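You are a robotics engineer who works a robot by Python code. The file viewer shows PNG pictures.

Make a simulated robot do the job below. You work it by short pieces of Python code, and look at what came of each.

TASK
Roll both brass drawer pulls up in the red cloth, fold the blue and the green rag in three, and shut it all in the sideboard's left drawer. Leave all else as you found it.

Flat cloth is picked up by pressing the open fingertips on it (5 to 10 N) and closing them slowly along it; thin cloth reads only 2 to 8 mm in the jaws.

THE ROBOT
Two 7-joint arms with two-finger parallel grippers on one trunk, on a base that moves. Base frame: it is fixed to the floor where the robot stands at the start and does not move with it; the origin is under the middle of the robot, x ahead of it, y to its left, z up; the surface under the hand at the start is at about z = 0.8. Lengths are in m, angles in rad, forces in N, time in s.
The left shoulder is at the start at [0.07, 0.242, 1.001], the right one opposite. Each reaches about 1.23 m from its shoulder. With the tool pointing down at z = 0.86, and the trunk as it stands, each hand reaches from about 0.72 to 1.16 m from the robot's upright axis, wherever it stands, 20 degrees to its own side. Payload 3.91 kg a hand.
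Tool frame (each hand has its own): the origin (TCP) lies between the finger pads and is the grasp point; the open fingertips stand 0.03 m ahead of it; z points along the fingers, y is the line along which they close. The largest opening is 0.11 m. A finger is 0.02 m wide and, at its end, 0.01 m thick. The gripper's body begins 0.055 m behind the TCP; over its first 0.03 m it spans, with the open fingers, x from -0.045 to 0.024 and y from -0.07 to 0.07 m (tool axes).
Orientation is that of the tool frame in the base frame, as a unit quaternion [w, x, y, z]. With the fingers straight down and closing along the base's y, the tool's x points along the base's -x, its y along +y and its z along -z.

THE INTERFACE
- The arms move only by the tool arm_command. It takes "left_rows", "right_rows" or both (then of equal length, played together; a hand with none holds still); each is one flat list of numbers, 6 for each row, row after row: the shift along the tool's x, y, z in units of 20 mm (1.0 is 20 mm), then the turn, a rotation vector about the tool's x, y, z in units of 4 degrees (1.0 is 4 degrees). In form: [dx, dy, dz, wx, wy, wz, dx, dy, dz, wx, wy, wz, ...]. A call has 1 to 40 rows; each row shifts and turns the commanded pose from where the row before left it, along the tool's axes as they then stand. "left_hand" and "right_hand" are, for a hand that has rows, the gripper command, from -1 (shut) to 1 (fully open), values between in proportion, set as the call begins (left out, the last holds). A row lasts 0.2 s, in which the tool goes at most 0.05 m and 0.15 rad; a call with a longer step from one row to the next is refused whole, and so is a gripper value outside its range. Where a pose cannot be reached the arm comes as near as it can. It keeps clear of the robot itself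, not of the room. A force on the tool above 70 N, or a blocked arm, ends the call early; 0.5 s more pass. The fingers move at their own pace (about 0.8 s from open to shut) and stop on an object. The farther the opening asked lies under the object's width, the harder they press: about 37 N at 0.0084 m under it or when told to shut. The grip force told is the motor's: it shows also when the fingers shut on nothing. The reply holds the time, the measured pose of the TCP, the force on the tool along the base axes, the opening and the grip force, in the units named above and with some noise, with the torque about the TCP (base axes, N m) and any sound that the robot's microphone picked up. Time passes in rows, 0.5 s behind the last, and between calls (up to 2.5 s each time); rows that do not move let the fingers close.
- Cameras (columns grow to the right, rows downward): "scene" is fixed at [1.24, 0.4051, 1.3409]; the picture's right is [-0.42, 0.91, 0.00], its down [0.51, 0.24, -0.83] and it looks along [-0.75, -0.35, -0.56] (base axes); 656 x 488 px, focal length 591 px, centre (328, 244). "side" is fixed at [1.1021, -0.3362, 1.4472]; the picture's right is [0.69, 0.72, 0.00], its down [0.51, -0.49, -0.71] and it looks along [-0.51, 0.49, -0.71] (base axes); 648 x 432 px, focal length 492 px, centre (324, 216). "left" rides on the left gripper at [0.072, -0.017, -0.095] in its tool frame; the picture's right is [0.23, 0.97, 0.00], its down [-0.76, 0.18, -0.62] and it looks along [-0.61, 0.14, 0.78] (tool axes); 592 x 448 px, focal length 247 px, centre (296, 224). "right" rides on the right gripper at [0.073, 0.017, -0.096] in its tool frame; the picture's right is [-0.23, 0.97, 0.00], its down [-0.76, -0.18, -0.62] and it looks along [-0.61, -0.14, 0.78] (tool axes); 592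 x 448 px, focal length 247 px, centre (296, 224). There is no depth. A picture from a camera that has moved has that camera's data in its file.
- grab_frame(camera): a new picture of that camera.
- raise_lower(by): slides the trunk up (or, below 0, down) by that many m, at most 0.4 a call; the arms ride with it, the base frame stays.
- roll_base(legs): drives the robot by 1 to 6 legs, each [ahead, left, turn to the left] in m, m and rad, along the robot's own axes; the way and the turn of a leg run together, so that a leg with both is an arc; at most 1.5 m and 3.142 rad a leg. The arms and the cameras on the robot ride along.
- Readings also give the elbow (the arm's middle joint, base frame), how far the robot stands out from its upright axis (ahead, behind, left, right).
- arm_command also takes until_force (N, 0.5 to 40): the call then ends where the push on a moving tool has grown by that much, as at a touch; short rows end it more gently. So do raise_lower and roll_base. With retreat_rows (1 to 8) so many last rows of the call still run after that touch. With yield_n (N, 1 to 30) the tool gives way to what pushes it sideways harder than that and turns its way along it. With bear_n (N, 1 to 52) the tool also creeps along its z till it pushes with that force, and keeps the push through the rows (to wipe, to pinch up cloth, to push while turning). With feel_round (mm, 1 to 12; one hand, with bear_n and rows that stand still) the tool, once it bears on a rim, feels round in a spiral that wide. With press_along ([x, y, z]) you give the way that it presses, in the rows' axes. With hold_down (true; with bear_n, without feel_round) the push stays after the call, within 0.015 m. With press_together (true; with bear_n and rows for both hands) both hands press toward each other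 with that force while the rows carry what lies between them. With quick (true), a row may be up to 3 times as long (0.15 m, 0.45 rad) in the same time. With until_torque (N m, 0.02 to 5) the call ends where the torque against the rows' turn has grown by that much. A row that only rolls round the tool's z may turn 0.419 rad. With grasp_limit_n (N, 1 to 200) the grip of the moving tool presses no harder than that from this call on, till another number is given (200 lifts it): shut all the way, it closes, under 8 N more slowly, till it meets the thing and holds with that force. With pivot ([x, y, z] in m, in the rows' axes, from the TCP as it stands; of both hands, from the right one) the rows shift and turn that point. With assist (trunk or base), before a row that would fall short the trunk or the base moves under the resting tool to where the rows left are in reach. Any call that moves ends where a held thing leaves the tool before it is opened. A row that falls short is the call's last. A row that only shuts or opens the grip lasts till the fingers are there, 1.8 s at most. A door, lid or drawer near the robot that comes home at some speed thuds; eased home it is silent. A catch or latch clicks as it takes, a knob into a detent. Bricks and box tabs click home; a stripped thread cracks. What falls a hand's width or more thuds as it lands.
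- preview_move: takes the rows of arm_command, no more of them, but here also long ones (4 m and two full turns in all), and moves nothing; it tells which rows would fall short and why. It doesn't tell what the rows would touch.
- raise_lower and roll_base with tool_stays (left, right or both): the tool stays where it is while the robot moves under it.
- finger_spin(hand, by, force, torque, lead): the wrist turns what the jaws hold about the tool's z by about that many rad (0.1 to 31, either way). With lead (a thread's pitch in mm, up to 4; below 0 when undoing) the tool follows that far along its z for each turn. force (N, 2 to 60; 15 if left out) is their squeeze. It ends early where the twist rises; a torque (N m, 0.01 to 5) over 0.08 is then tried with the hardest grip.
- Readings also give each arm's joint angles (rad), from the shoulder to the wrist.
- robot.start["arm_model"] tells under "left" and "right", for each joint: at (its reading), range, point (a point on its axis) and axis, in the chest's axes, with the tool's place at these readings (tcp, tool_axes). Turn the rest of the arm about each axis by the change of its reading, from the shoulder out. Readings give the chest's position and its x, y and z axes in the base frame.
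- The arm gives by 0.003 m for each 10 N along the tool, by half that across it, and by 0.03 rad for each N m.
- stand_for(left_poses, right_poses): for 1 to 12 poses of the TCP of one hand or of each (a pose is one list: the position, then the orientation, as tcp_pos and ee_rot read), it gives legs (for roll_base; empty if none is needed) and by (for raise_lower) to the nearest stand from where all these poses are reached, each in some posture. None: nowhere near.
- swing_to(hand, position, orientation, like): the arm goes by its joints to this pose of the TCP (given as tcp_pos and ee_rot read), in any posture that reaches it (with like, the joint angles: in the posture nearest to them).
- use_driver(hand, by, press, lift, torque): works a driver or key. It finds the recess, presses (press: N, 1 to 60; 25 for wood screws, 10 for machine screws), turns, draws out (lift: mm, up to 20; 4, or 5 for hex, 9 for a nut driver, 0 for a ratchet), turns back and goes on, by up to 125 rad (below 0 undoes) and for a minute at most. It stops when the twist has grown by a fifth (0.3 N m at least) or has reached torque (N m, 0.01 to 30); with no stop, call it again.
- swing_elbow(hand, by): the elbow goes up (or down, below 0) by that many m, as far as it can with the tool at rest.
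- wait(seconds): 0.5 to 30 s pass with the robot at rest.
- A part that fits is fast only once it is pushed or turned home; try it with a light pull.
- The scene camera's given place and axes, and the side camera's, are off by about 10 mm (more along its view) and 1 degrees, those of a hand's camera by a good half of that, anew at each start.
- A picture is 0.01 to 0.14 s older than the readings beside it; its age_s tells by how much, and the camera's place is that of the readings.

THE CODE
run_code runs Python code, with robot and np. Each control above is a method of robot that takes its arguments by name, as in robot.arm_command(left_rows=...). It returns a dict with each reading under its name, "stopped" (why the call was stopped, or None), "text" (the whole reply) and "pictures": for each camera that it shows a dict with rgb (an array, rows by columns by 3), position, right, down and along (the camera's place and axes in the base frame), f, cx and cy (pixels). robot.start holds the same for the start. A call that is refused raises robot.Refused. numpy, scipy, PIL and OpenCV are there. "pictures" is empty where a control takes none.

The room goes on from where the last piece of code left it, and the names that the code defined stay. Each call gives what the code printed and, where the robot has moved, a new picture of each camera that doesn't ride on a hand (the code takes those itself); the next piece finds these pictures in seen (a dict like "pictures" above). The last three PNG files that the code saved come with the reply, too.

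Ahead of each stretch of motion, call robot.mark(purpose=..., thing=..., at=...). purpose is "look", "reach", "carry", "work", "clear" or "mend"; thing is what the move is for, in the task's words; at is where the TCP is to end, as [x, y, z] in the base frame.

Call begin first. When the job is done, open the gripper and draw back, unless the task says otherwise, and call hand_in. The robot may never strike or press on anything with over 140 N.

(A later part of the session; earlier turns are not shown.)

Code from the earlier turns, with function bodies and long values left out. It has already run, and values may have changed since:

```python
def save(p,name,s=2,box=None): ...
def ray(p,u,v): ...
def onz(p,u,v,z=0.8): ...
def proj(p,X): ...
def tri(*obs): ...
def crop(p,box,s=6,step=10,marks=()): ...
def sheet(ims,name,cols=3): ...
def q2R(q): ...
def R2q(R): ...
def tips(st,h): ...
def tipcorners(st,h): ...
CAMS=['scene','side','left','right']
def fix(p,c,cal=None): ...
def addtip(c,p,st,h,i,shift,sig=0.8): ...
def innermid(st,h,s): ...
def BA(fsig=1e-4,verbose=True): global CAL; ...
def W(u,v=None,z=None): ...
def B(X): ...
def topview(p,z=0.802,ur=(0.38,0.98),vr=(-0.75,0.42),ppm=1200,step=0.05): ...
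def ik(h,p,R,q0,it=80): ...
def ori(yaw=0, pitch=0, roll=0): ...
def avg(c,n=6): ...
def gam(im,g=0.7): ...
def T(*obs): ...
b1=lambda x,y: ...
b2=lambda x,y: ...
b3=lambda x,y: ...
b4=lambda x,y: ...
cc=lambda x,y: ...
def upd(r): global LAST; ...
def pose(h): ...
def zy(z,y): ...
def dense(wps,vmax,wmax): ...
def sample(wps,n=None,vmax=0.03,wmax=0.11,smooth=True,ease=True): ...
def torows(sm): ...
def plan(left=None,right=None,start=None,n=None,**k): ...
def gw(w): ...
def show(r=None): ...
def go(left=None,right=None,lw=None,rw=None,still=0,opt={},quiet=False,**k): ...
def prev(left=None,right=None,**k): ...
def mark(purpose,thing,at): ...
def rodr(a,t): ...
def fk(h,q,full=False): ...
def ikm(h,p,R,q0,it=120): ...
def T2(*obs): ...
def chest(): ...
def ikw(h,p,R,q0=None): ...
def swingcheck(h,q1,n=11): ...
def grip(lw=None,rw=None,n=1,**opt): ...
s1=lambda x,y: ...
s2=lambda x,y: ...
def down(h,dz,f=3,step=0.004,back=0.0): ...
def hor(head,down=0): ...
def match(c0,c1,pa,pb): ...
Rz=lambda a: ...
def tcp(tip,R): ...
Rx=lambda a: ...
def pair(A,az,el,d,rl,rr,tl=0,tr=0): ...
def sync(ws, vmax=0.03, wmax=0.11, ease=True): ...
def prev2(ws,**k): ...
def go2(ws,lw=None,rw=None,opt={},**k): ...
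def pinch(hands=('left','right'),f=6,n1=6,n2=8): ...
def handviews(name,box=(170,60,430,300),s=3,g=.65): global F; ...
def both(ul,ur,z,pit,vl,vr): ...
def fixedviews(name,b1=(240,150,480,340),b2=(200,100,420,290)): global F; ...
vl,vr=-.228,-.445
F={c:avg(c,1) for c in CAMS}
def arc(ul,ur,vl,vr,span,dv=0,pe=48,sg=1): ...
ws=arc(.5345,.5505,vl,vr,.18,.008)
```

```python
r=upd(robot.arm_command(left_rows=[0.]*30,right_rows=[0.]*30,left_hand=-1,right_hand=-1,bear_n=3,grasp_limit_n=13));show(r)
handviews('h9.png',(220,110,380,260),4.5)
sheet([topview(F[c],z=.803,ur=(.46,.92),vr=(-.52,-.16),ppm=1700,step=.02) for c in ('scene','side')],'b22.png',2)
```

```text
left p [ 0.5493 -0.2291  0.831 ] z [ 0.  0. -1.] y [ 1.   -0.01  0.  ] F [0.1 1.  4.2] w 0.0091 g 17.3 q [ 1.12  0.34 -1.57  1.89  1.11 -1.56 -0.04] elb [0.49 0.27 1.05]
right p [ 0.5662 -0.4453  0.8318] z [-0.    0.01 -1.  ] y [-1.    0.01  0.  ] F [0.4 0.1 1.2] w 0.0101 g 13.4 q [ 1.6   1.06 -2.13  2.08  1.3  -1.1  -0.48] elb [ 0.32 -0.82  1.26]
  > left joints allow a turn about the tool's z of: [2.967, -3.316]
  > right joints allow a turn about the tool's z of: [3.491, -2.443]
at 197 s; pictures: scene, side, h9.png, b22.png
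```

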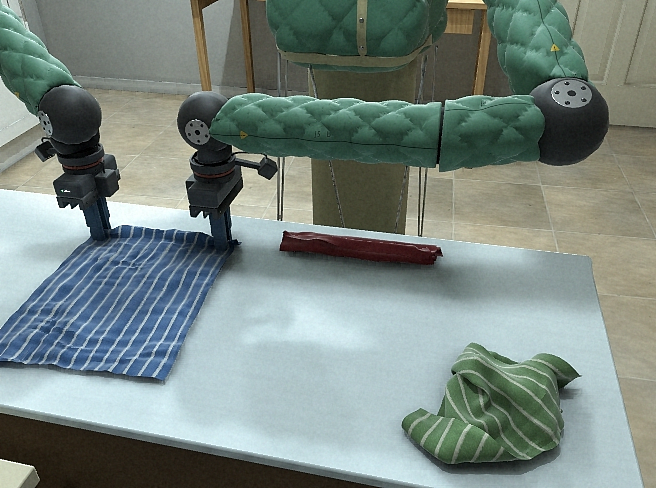

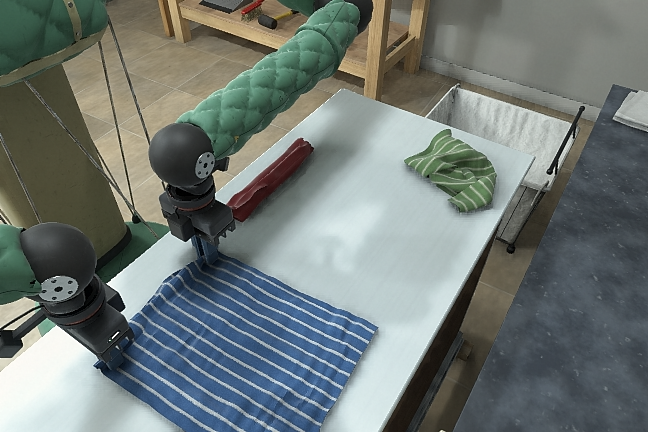

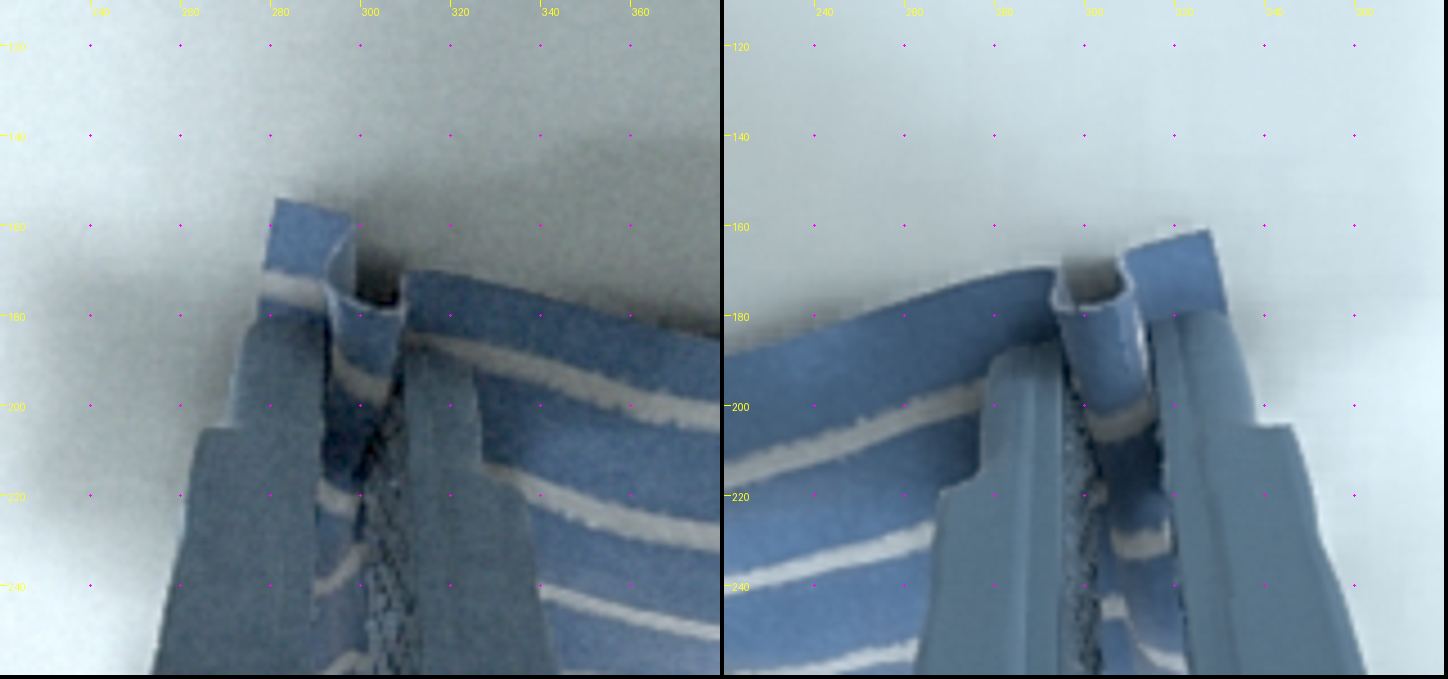

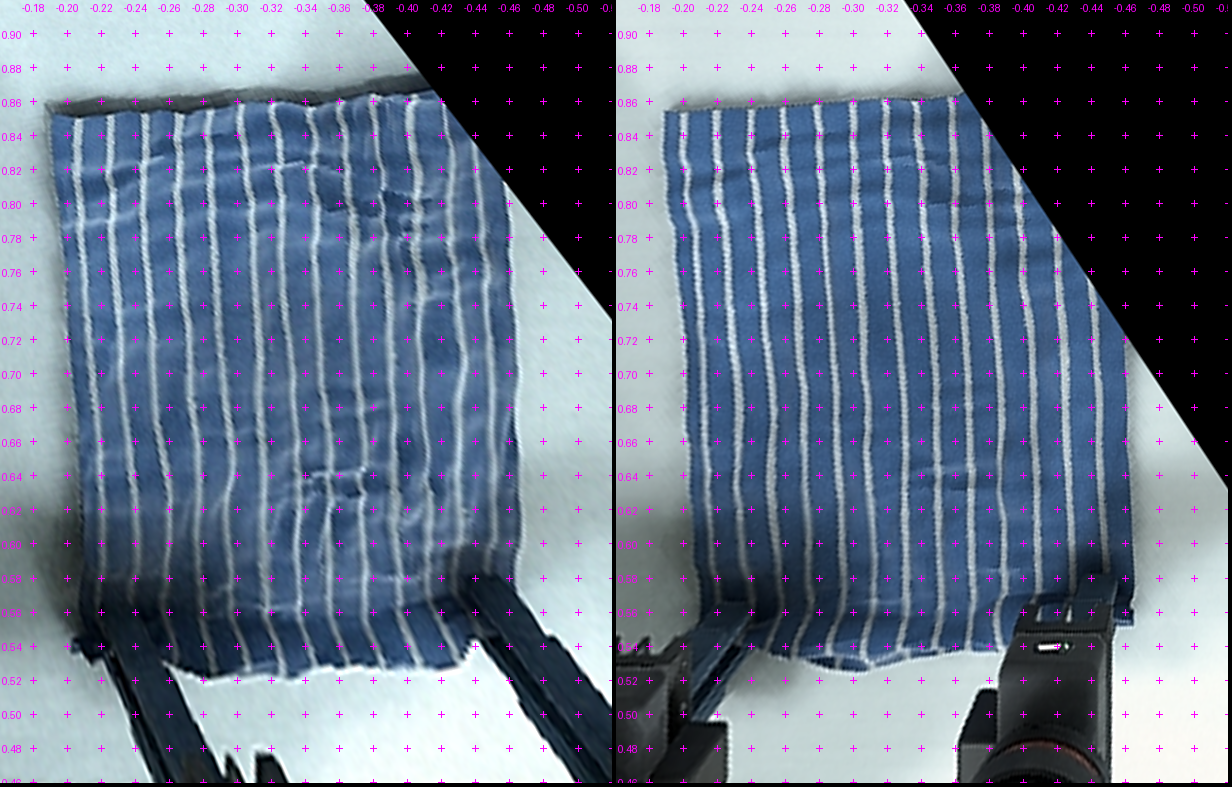

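```python
def arc(ul,ur,vl,vr,span,dv=0,pe=48,sg=1,H=.062,hend=.0165):
    pts=[(.03,.014,.04),(.22,.75*H,.2),(.52,H,.5),(.83,.7*H,.82),(.97,hend+.008,.97),(1,hend,1)]
    return [both(ul+sg*span*a,ur+sg*span*a,.8+h,-sg*pe*k,vl+dv*a,vr+dv*a) for a,h,k in pts]
ws=arc(.5493,.5662,-.229,-.4453,.135,.005)
prev2(ws,vmax=.014,wmax=.09)
mark('work','blue rag',(.706,-.224,.836))
r=go2(ws,lw=0,rw=0,opt=dict(grasp_limit_n=13),vmax=.014,wmax=.09)
fixedviews('a23.png',(20,170,260,360),(60,200,280,390))
```

```text
17 rows; tip distance [0.217 0.217] every row is in reach
rows 17
left p [ 0.7068 -0.2229  0.8348] z [-0.74 -0.   -0.67] y [ 0.67  0.   -0.74] F [-0.8 -0.   0. ] w 0.0024 g 15.1 q [ 1.23  0.13 -1.58  1.07  1.97 -1.84 -0.58] elb [0.53 0.16 1.09]
right p [ 0.7238 -0.4398  0.8347] z [-0.75 -0.   -0.67] y [-0.67  0.    0.75] F [ 0.7 -1.5  0. ] w 0.0095 g 10.3 q [ 1.5   0.64 -2.06  1.26  2.13 -1.76 -1.04] elb [ 0.48 -0.66  1.22]
  > left joints allow a turn about the tool's z of: [2.443, -4.014]
  > right joints allow a turn about the tool's z of: [4.189, -1.92]
at 201 s; pictures: scene, side, a23.png
```

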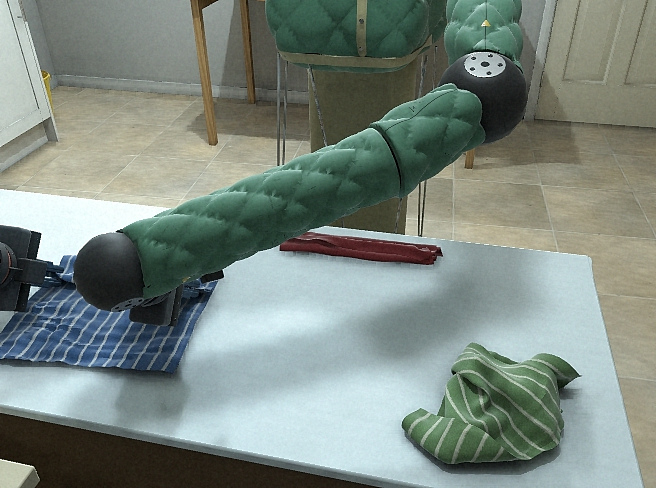

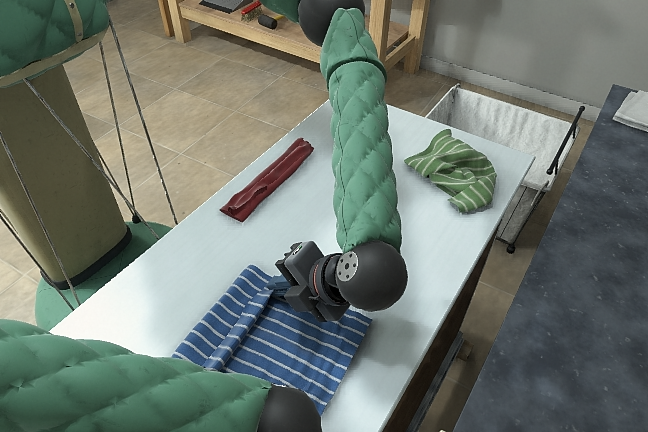

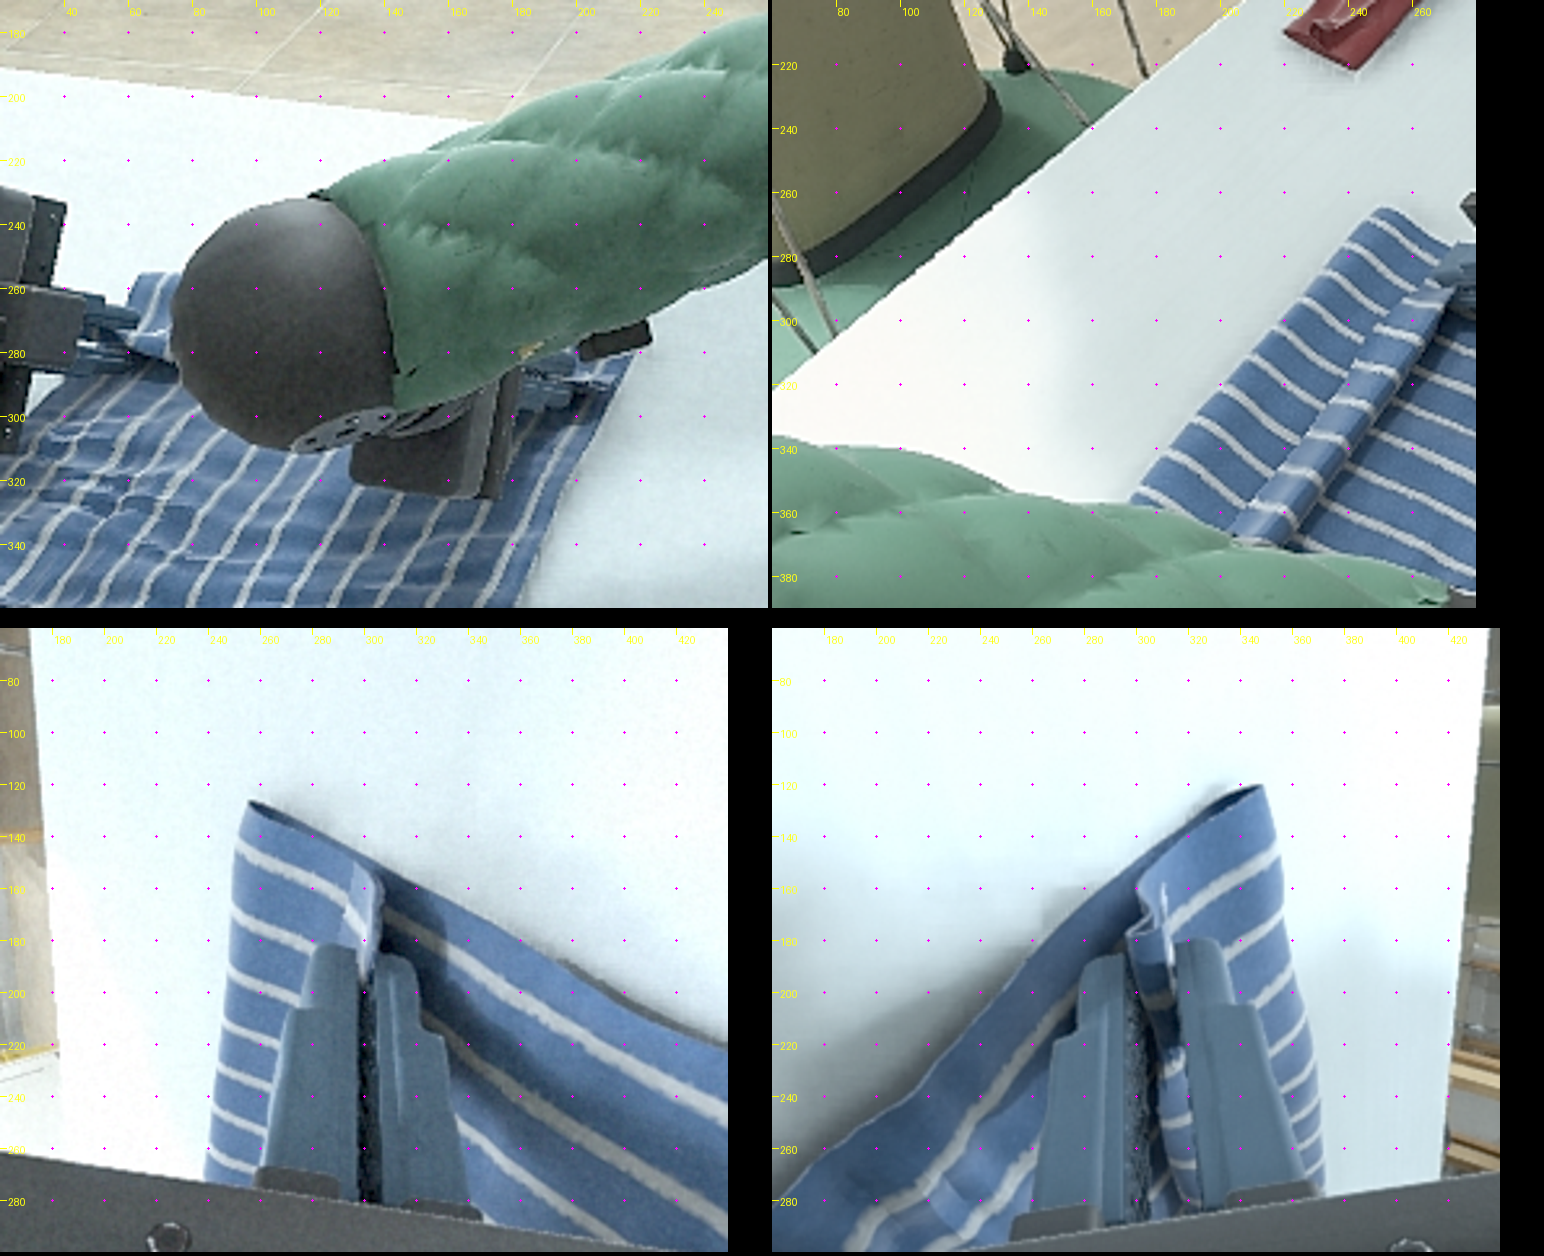

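```python
sheet([topview(F[c],z=.804,ur=(.56,.90),vr=(-.52,-.16),ppm=2000,step=.02) for c in CAMS],'b24.png',2)
```

```text
at 201 s; pictures: b24.png
```

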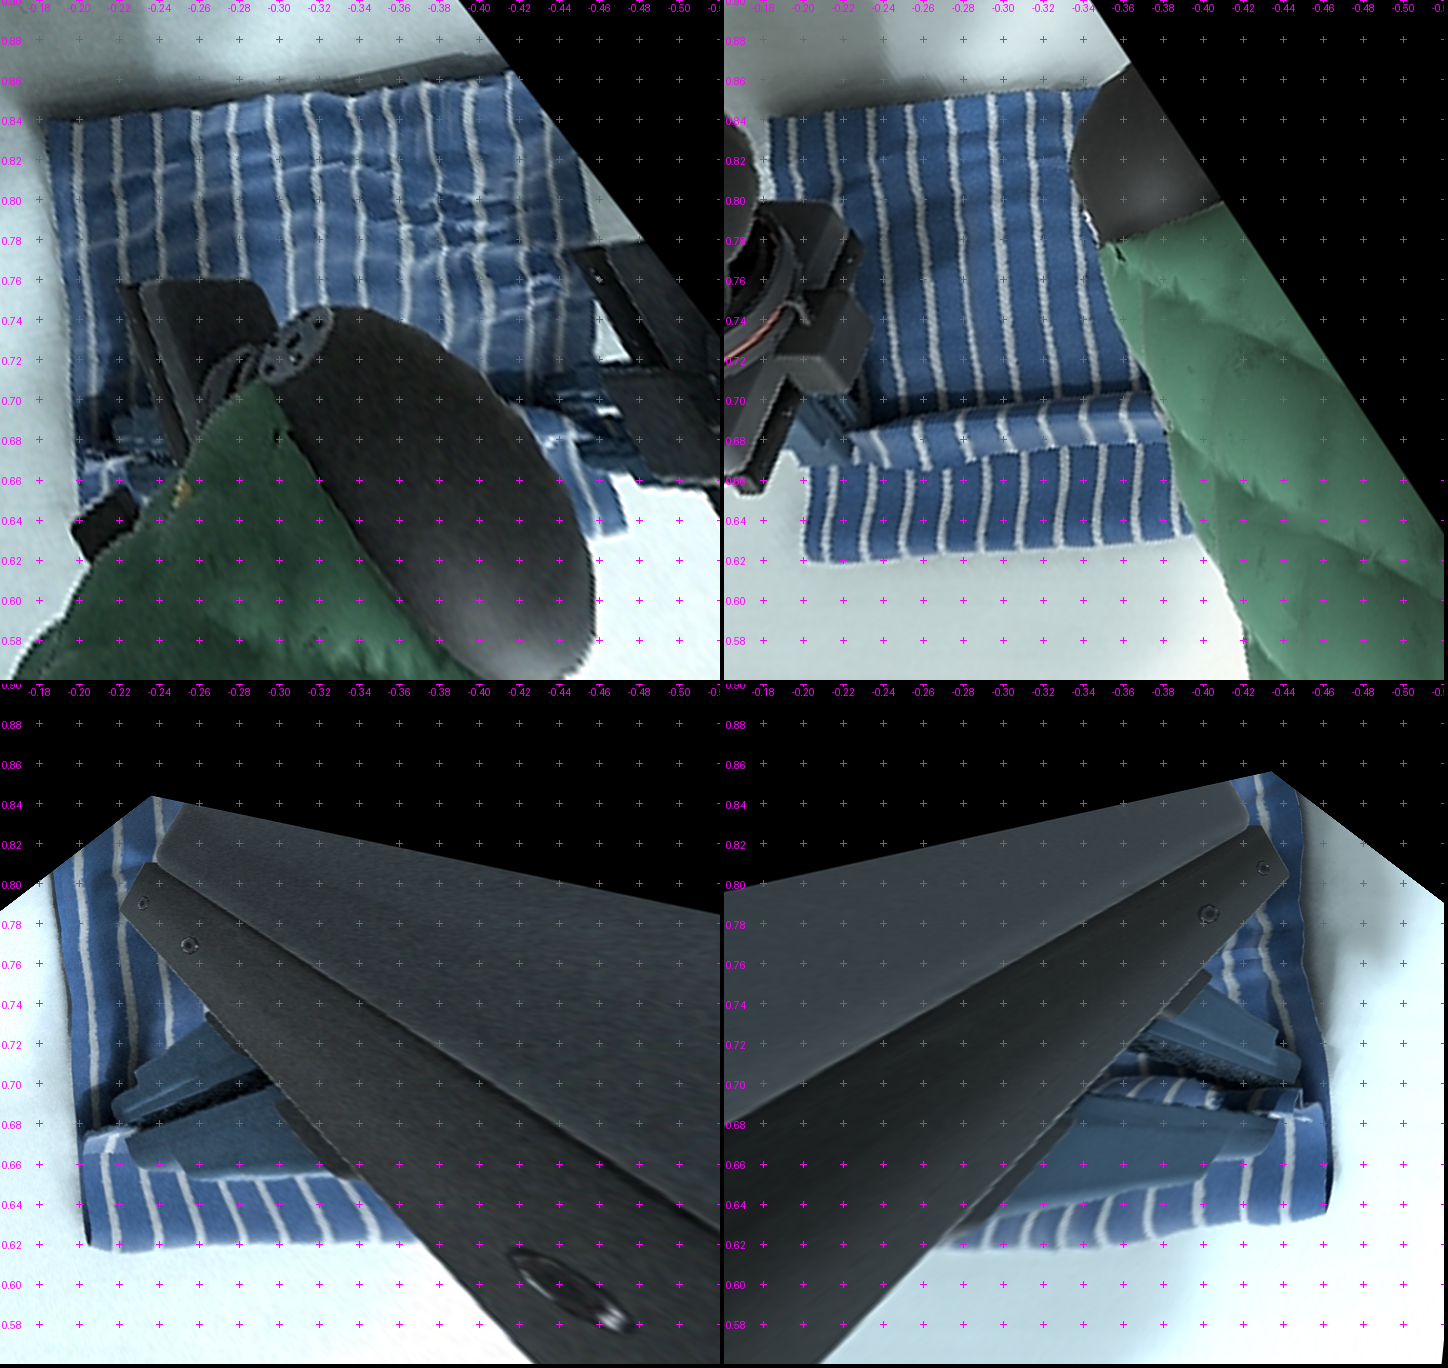

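```python
r=go2([both(.686,.703,.819,-48,-.224,-.4403)],lw=.02,rw=.02,vmax=.003)
mark('reach','blue rag',(.81,-.21,.832))
r=go2([both(.712,.729,.822,-44,-.221,-.437),both(.745,.765,.838,-25,-.217,-.433),both(.785,.81,.85,-5,-.213,-.428)],vmax=.018,wmax=.11)
F={c:avg(c,1) for c in CAMS}
sheet([topview(F[c],z=.806,ur=(.56,.90),vr=(-.52,-.16),ppm=2000,step=.02) for c in CAMS],'b25.png',2)
```

```text
rows 2
left p [ 0.7083 -0.2236  0.8397] z [-0.74  0.   -0.67] y [ 0.67  0.   -0.74] F [-0.6  0.6  0. ] w 0.0196 g 0.1 q [ 1.23  0.13 -1.58  1.07  1.98 -1.84 -0.58] elb [0.53 0.16 1.09]
right p [ 0.7248 -0.4403  0.8393] z [-0.74 -0.   -0.67] y [-0.67 -0.    0.74] F [ 0.5 -1.  -0.7] w 0.0196 g 0.0 q [ 1.5   0.64 -2.06  1.26  2.13 -1.76 -1.04] elb [ 0.48 -0.66  1.22]
  > left joints allow a turn about the tool's z of: [2.443, -4.014]
  > right joints allow a turn about the tool's z of: [4.189, -1.92]
rows 9
left p [ 0.7875 -0.2141  0.8792] z [-0.09  0.   -1.  ] y [ 1.   -0.   -0.09] F [-0.7  0.5  0. ] w 0.0196 g 0.0 q [ 1.39  0.24 -1.66  1.34  1.5  -1.44 -0.47] elb [0.55 0.21 1.17]
right p [ 0.813  -0.4277  0.88  ] z [-0.09 -0.   -1.  ] y [-1.   -0.    0.09] F [-0.3  0.2 -0.3] w 0.0196 g 0.0 q [ 1.63  0.74 -2.04  1.48  1.71 -1.22 -0.87] elb [ 0.45 -0.7   1.28]
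  > left joints allow a turn about the tool's z of: [2.443, -3.491]
  > right joints allow a turn about the tool's z of: [4.014, -2.094]
at 204 s; pictures: scene, side, b25.png
```

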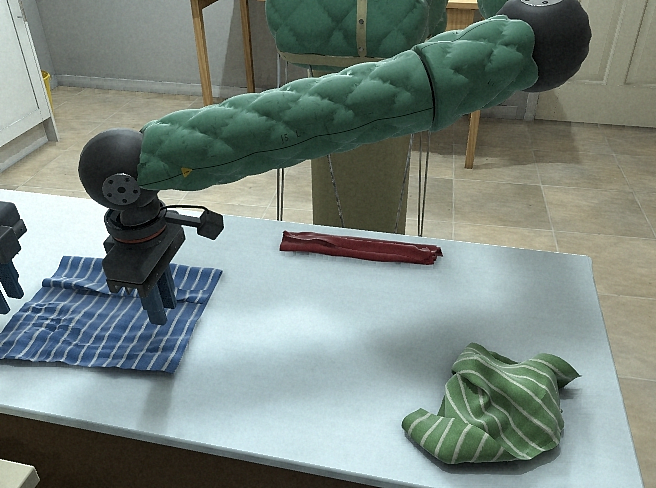

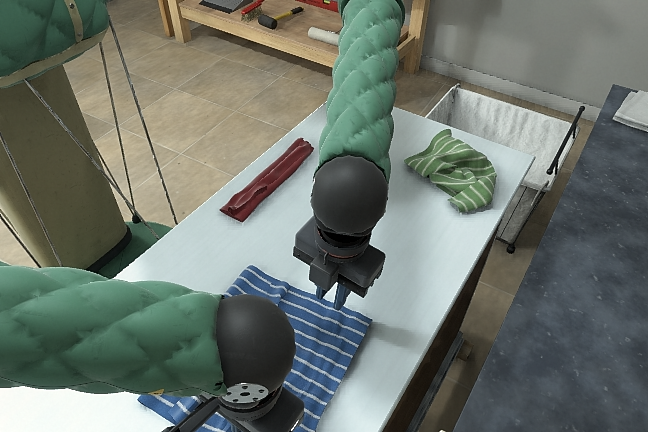

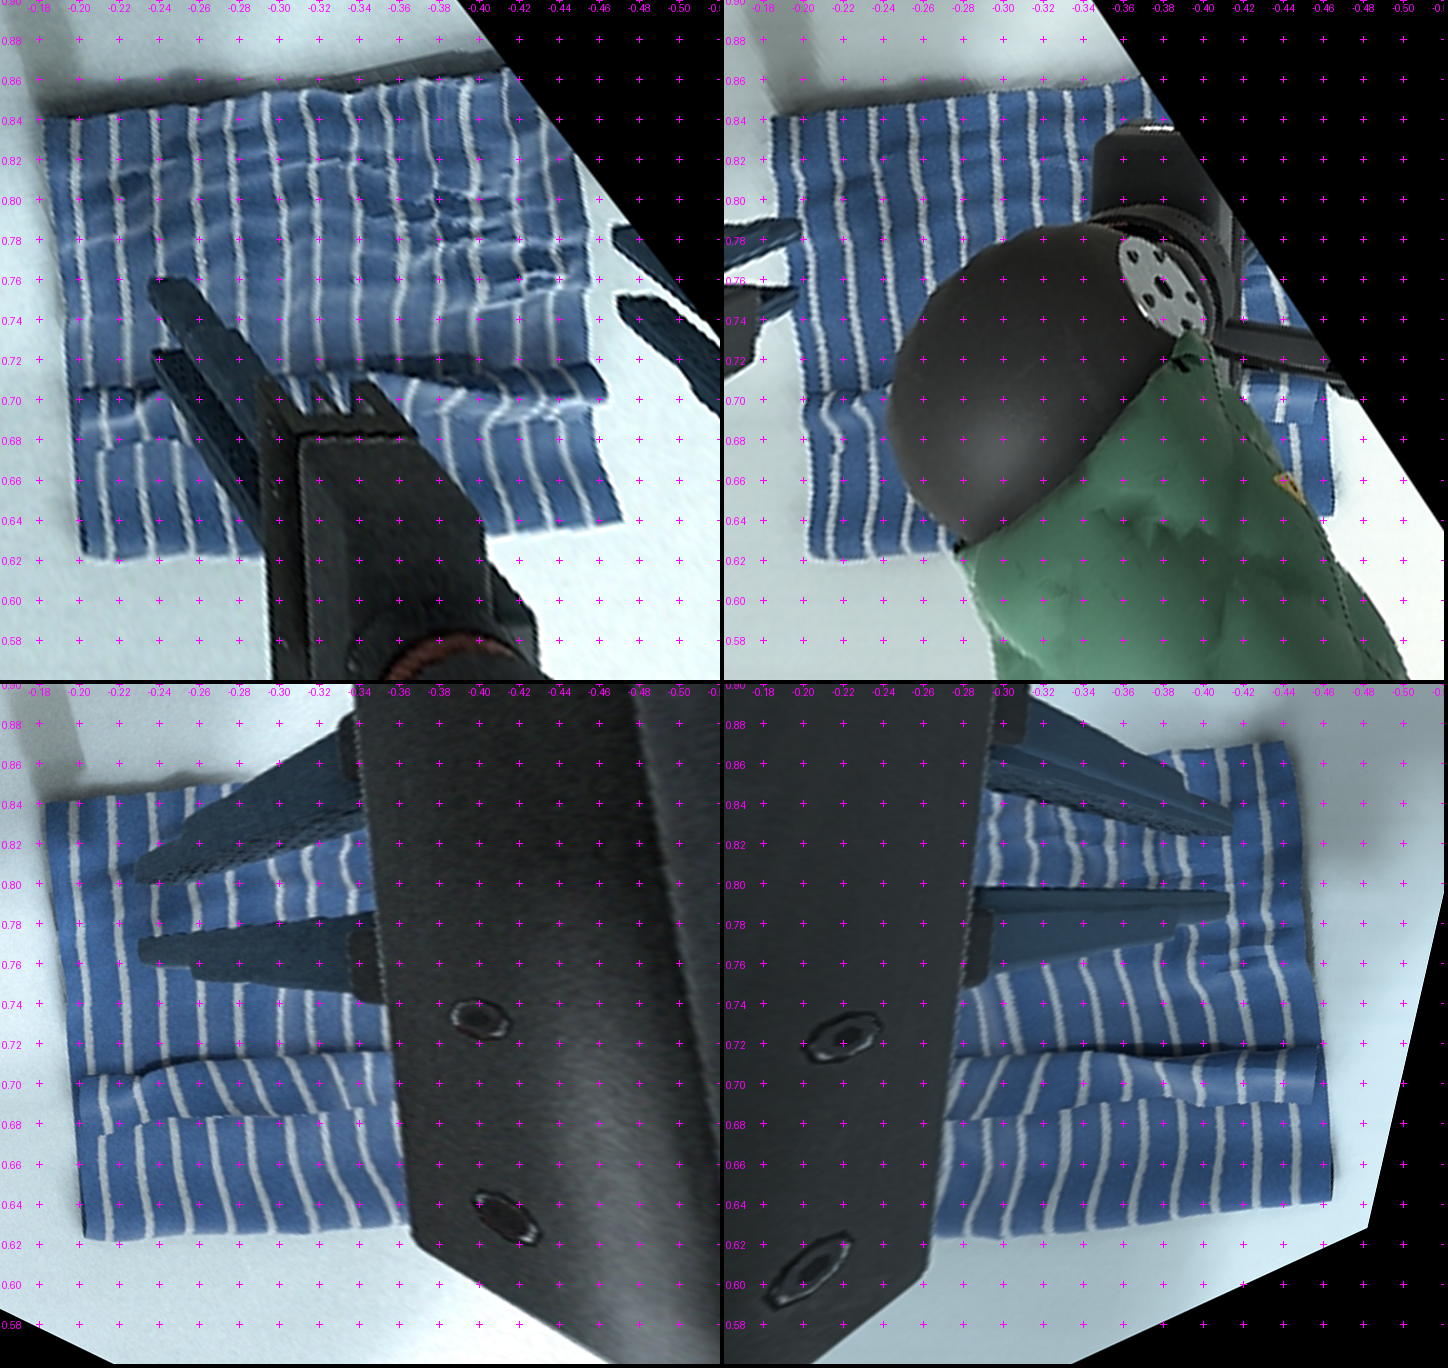

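```python
mark('mend','blue rag',(.69,-.222,.835))
r=go2([both(.72,.735,.835,0,-.219,-.436),both(.690,.702,.82,0,-.222,-.44)],lw=.042,rw=.042,vmax=.02)
F={c:avg(c,3) for c in CAMS}
sheet([gam(crop(F[c],(210,90,400,250),4.2,20)) for c in('left','right')]+[topview(F['left'],z=.806,ur=(.62,.75),vr=(-.32,-.16),ppm=4900,step=.01),topview(F['right'],z=.806,ur=(.63,.76),vr=(-.5,-.34),ppm=4900,step=.01)],'a26.png',2)
sheet([gam(crop(F['scene'],(30,240,230,320),7,20)),gam(crop(F['side'],(130,250,310,420),4,20))],'b26.png',1)
```

```text
rows 7
left p [ 0.69   -0.2213  0.8504] z [ 0. -0. -1.] y [ 1.   -0.01  0.  ] F [0.  0.1 0. ] w 0.0416 g 0.1 q [ 1.36  0.3  -1.72  1.62  1.35 -1.36 -0.23] elb [0.53 0.25 1.16]
right p [ 0.7022 -0.4404  0.8498] z [ 0.    0.01 -1.  ] y [-1. -0. -0.] F [-0.2  0.2 -0.5] w 0.0416 g 0.0 q [ 1.64  0.9  -2.1   1.8   1.5  -1.09 -0.66] elb [ 0.39 -0.77  1.28]
  > left joints allow a turn about the tool's z of: [2.793, -3.316]
  > right joints allow a turn about the tool's z of: [3.665, -2.269]
at 206 s; pictures: scene, side, a26.png, b26.png
```

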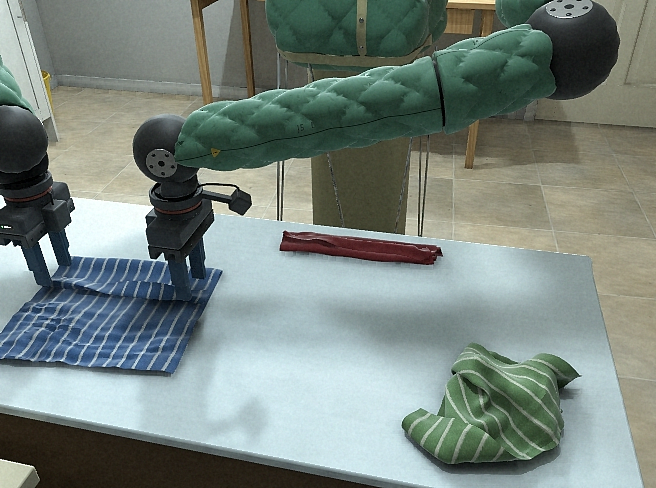

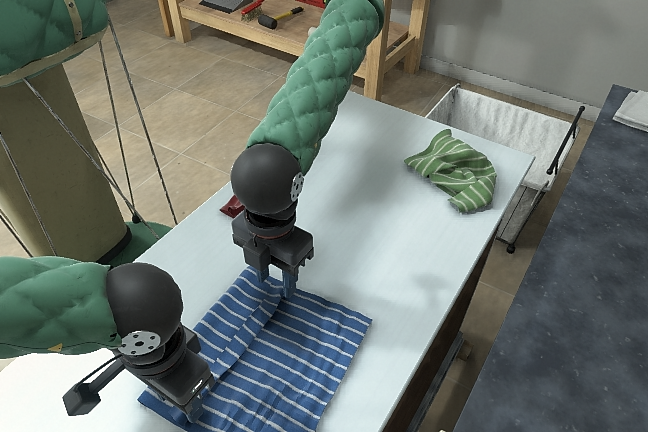

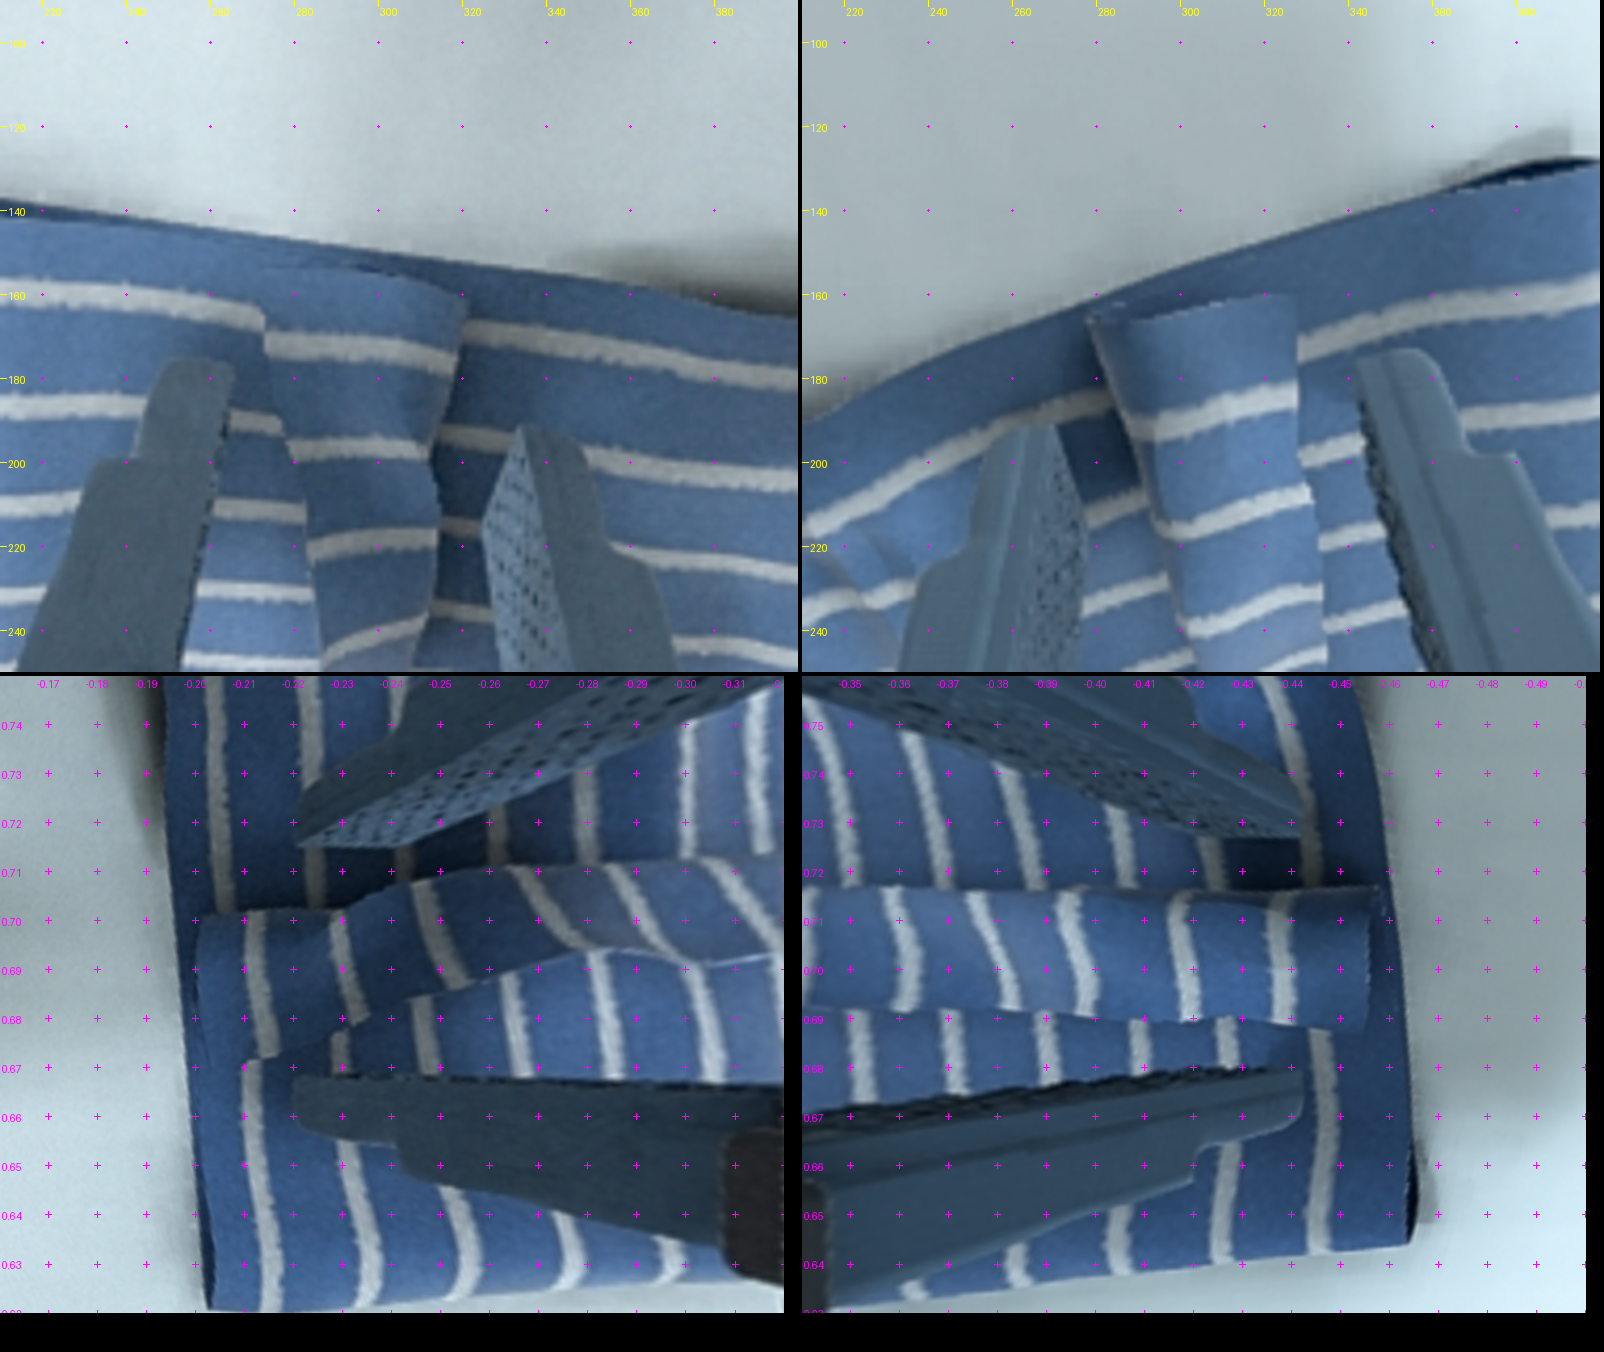

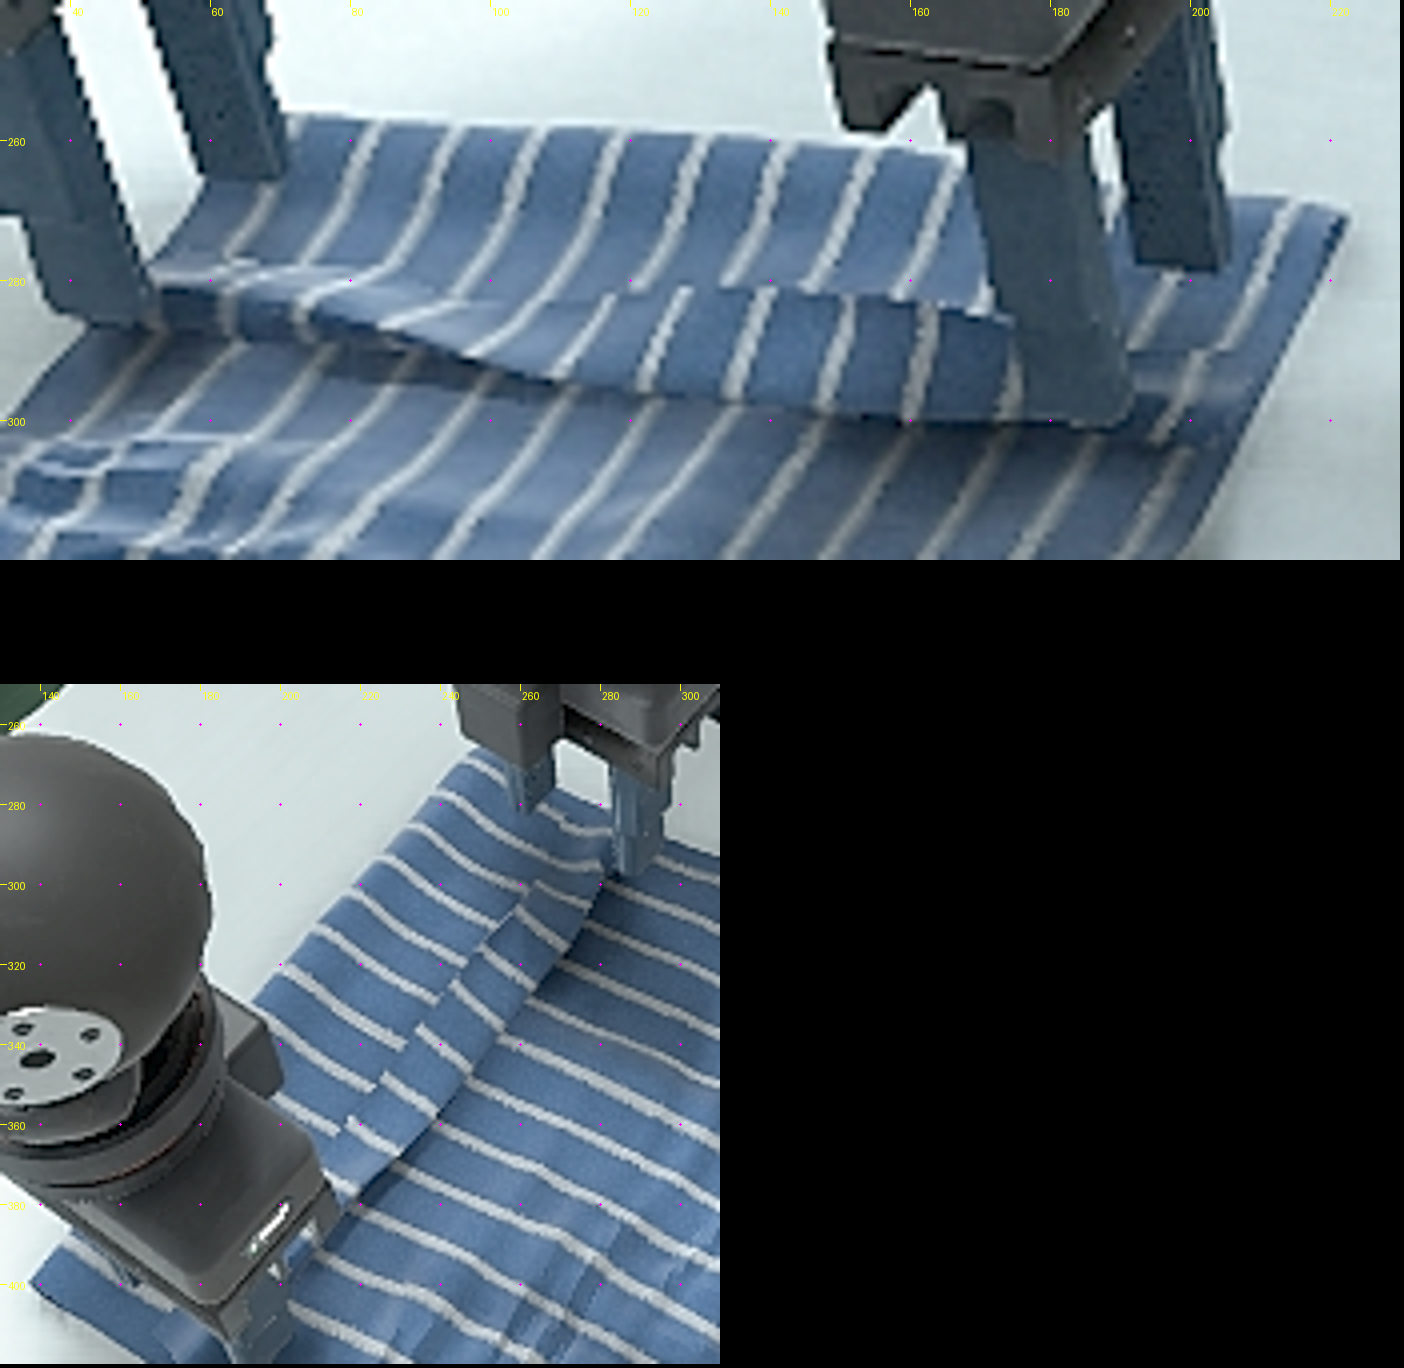

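```python
def bz(ul,ur,zl,vl,vr,pit=0): return tcp((ul,vl,zl),ori(-90,pit)),tcp((ur,vr,zl+.0005),ori(90,pit))
mark('mend','blue rag',(.712,-.268,.8345))
r=go2([bz(.672,.678,.826,-.25,-.415),bz(.661,.664,.818,-.268,-.40),bz(.662,.665,.8045,-.268,-.40)],lw=.003,rw=.003,vmax=.012)
r=go2([bz(.712,.716,.8045,-.268,-.40)],vmax=.007)
F={c:avg(c,2) for c in CAMS}
sheet([gam(crop(F[c],(190,40,410,250),3.5,20)) for c in('left','right')],'a27.png',2)
sheet([gam(crop(F['scene'],(30,240,230,320),7,20)),gam(crop(F['side'],(130,250,310,420),4,20))],'b27.png',1)
```

```text
rows 7
left p [ 0.6622 -0.2687  0.8335] z [-0.01 -0.   -1.  ] y [ 1.    0.   -0.01] F [-0.5 -0.4  0.5] w 0.0143 g 0.1 q [ 1.34  0.22 -1.74  1.6   1.33 -1.36 -0.15] elb [0.54 0.21 1.14]
right p [ 0.6645 -0.3993  0.8339] z [ 0.   -0.01 -1.  ] y [-1.  0. -0.] F [-0.   0.3 -0.2] w 0.0143 g 0.0 q [ 1.63  0.87 -2.12  1.88  1.42 -1.08 -0.52] elb [ 0.4  -0.76  1.27]
  > left joints allow a turn about the tool's z of: [2.793, -3.665]
  > right joints allow a turn about the tool's z of: [3.491, -2.443]
rows 9
left p [ 0.7121 -0.2671  0.835 ] z [ 0.  0. -1.] y [1. 0. 0.] F [-0.4  0.4 -0.3] w 0.0021 g 0.0 q [ 1.35  0.2  -1.73  1.49  1.36 -1.35 -0.25] elb [0.54 0.2  1.15]
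right p [ 0.7164 -0.4002  0.8351] z [-0.  0. -1.] y [-1.  0.  0.] F [ 0.   0.1 -0.2] w 0.0021 g 0.1 q [ 1.62  0.82 -2.1   1.76  1.5  -1.08 -0.61] elb [ 0.42 -0.73  1.27]
  > left joints allow a turn about the tool's z of: [2.618, -3.316]
  > right joints allow a turn about the tool's z of: [3.665, -2.269]
at 210 s; pictures: scene, side, a27.png, b27.png
```

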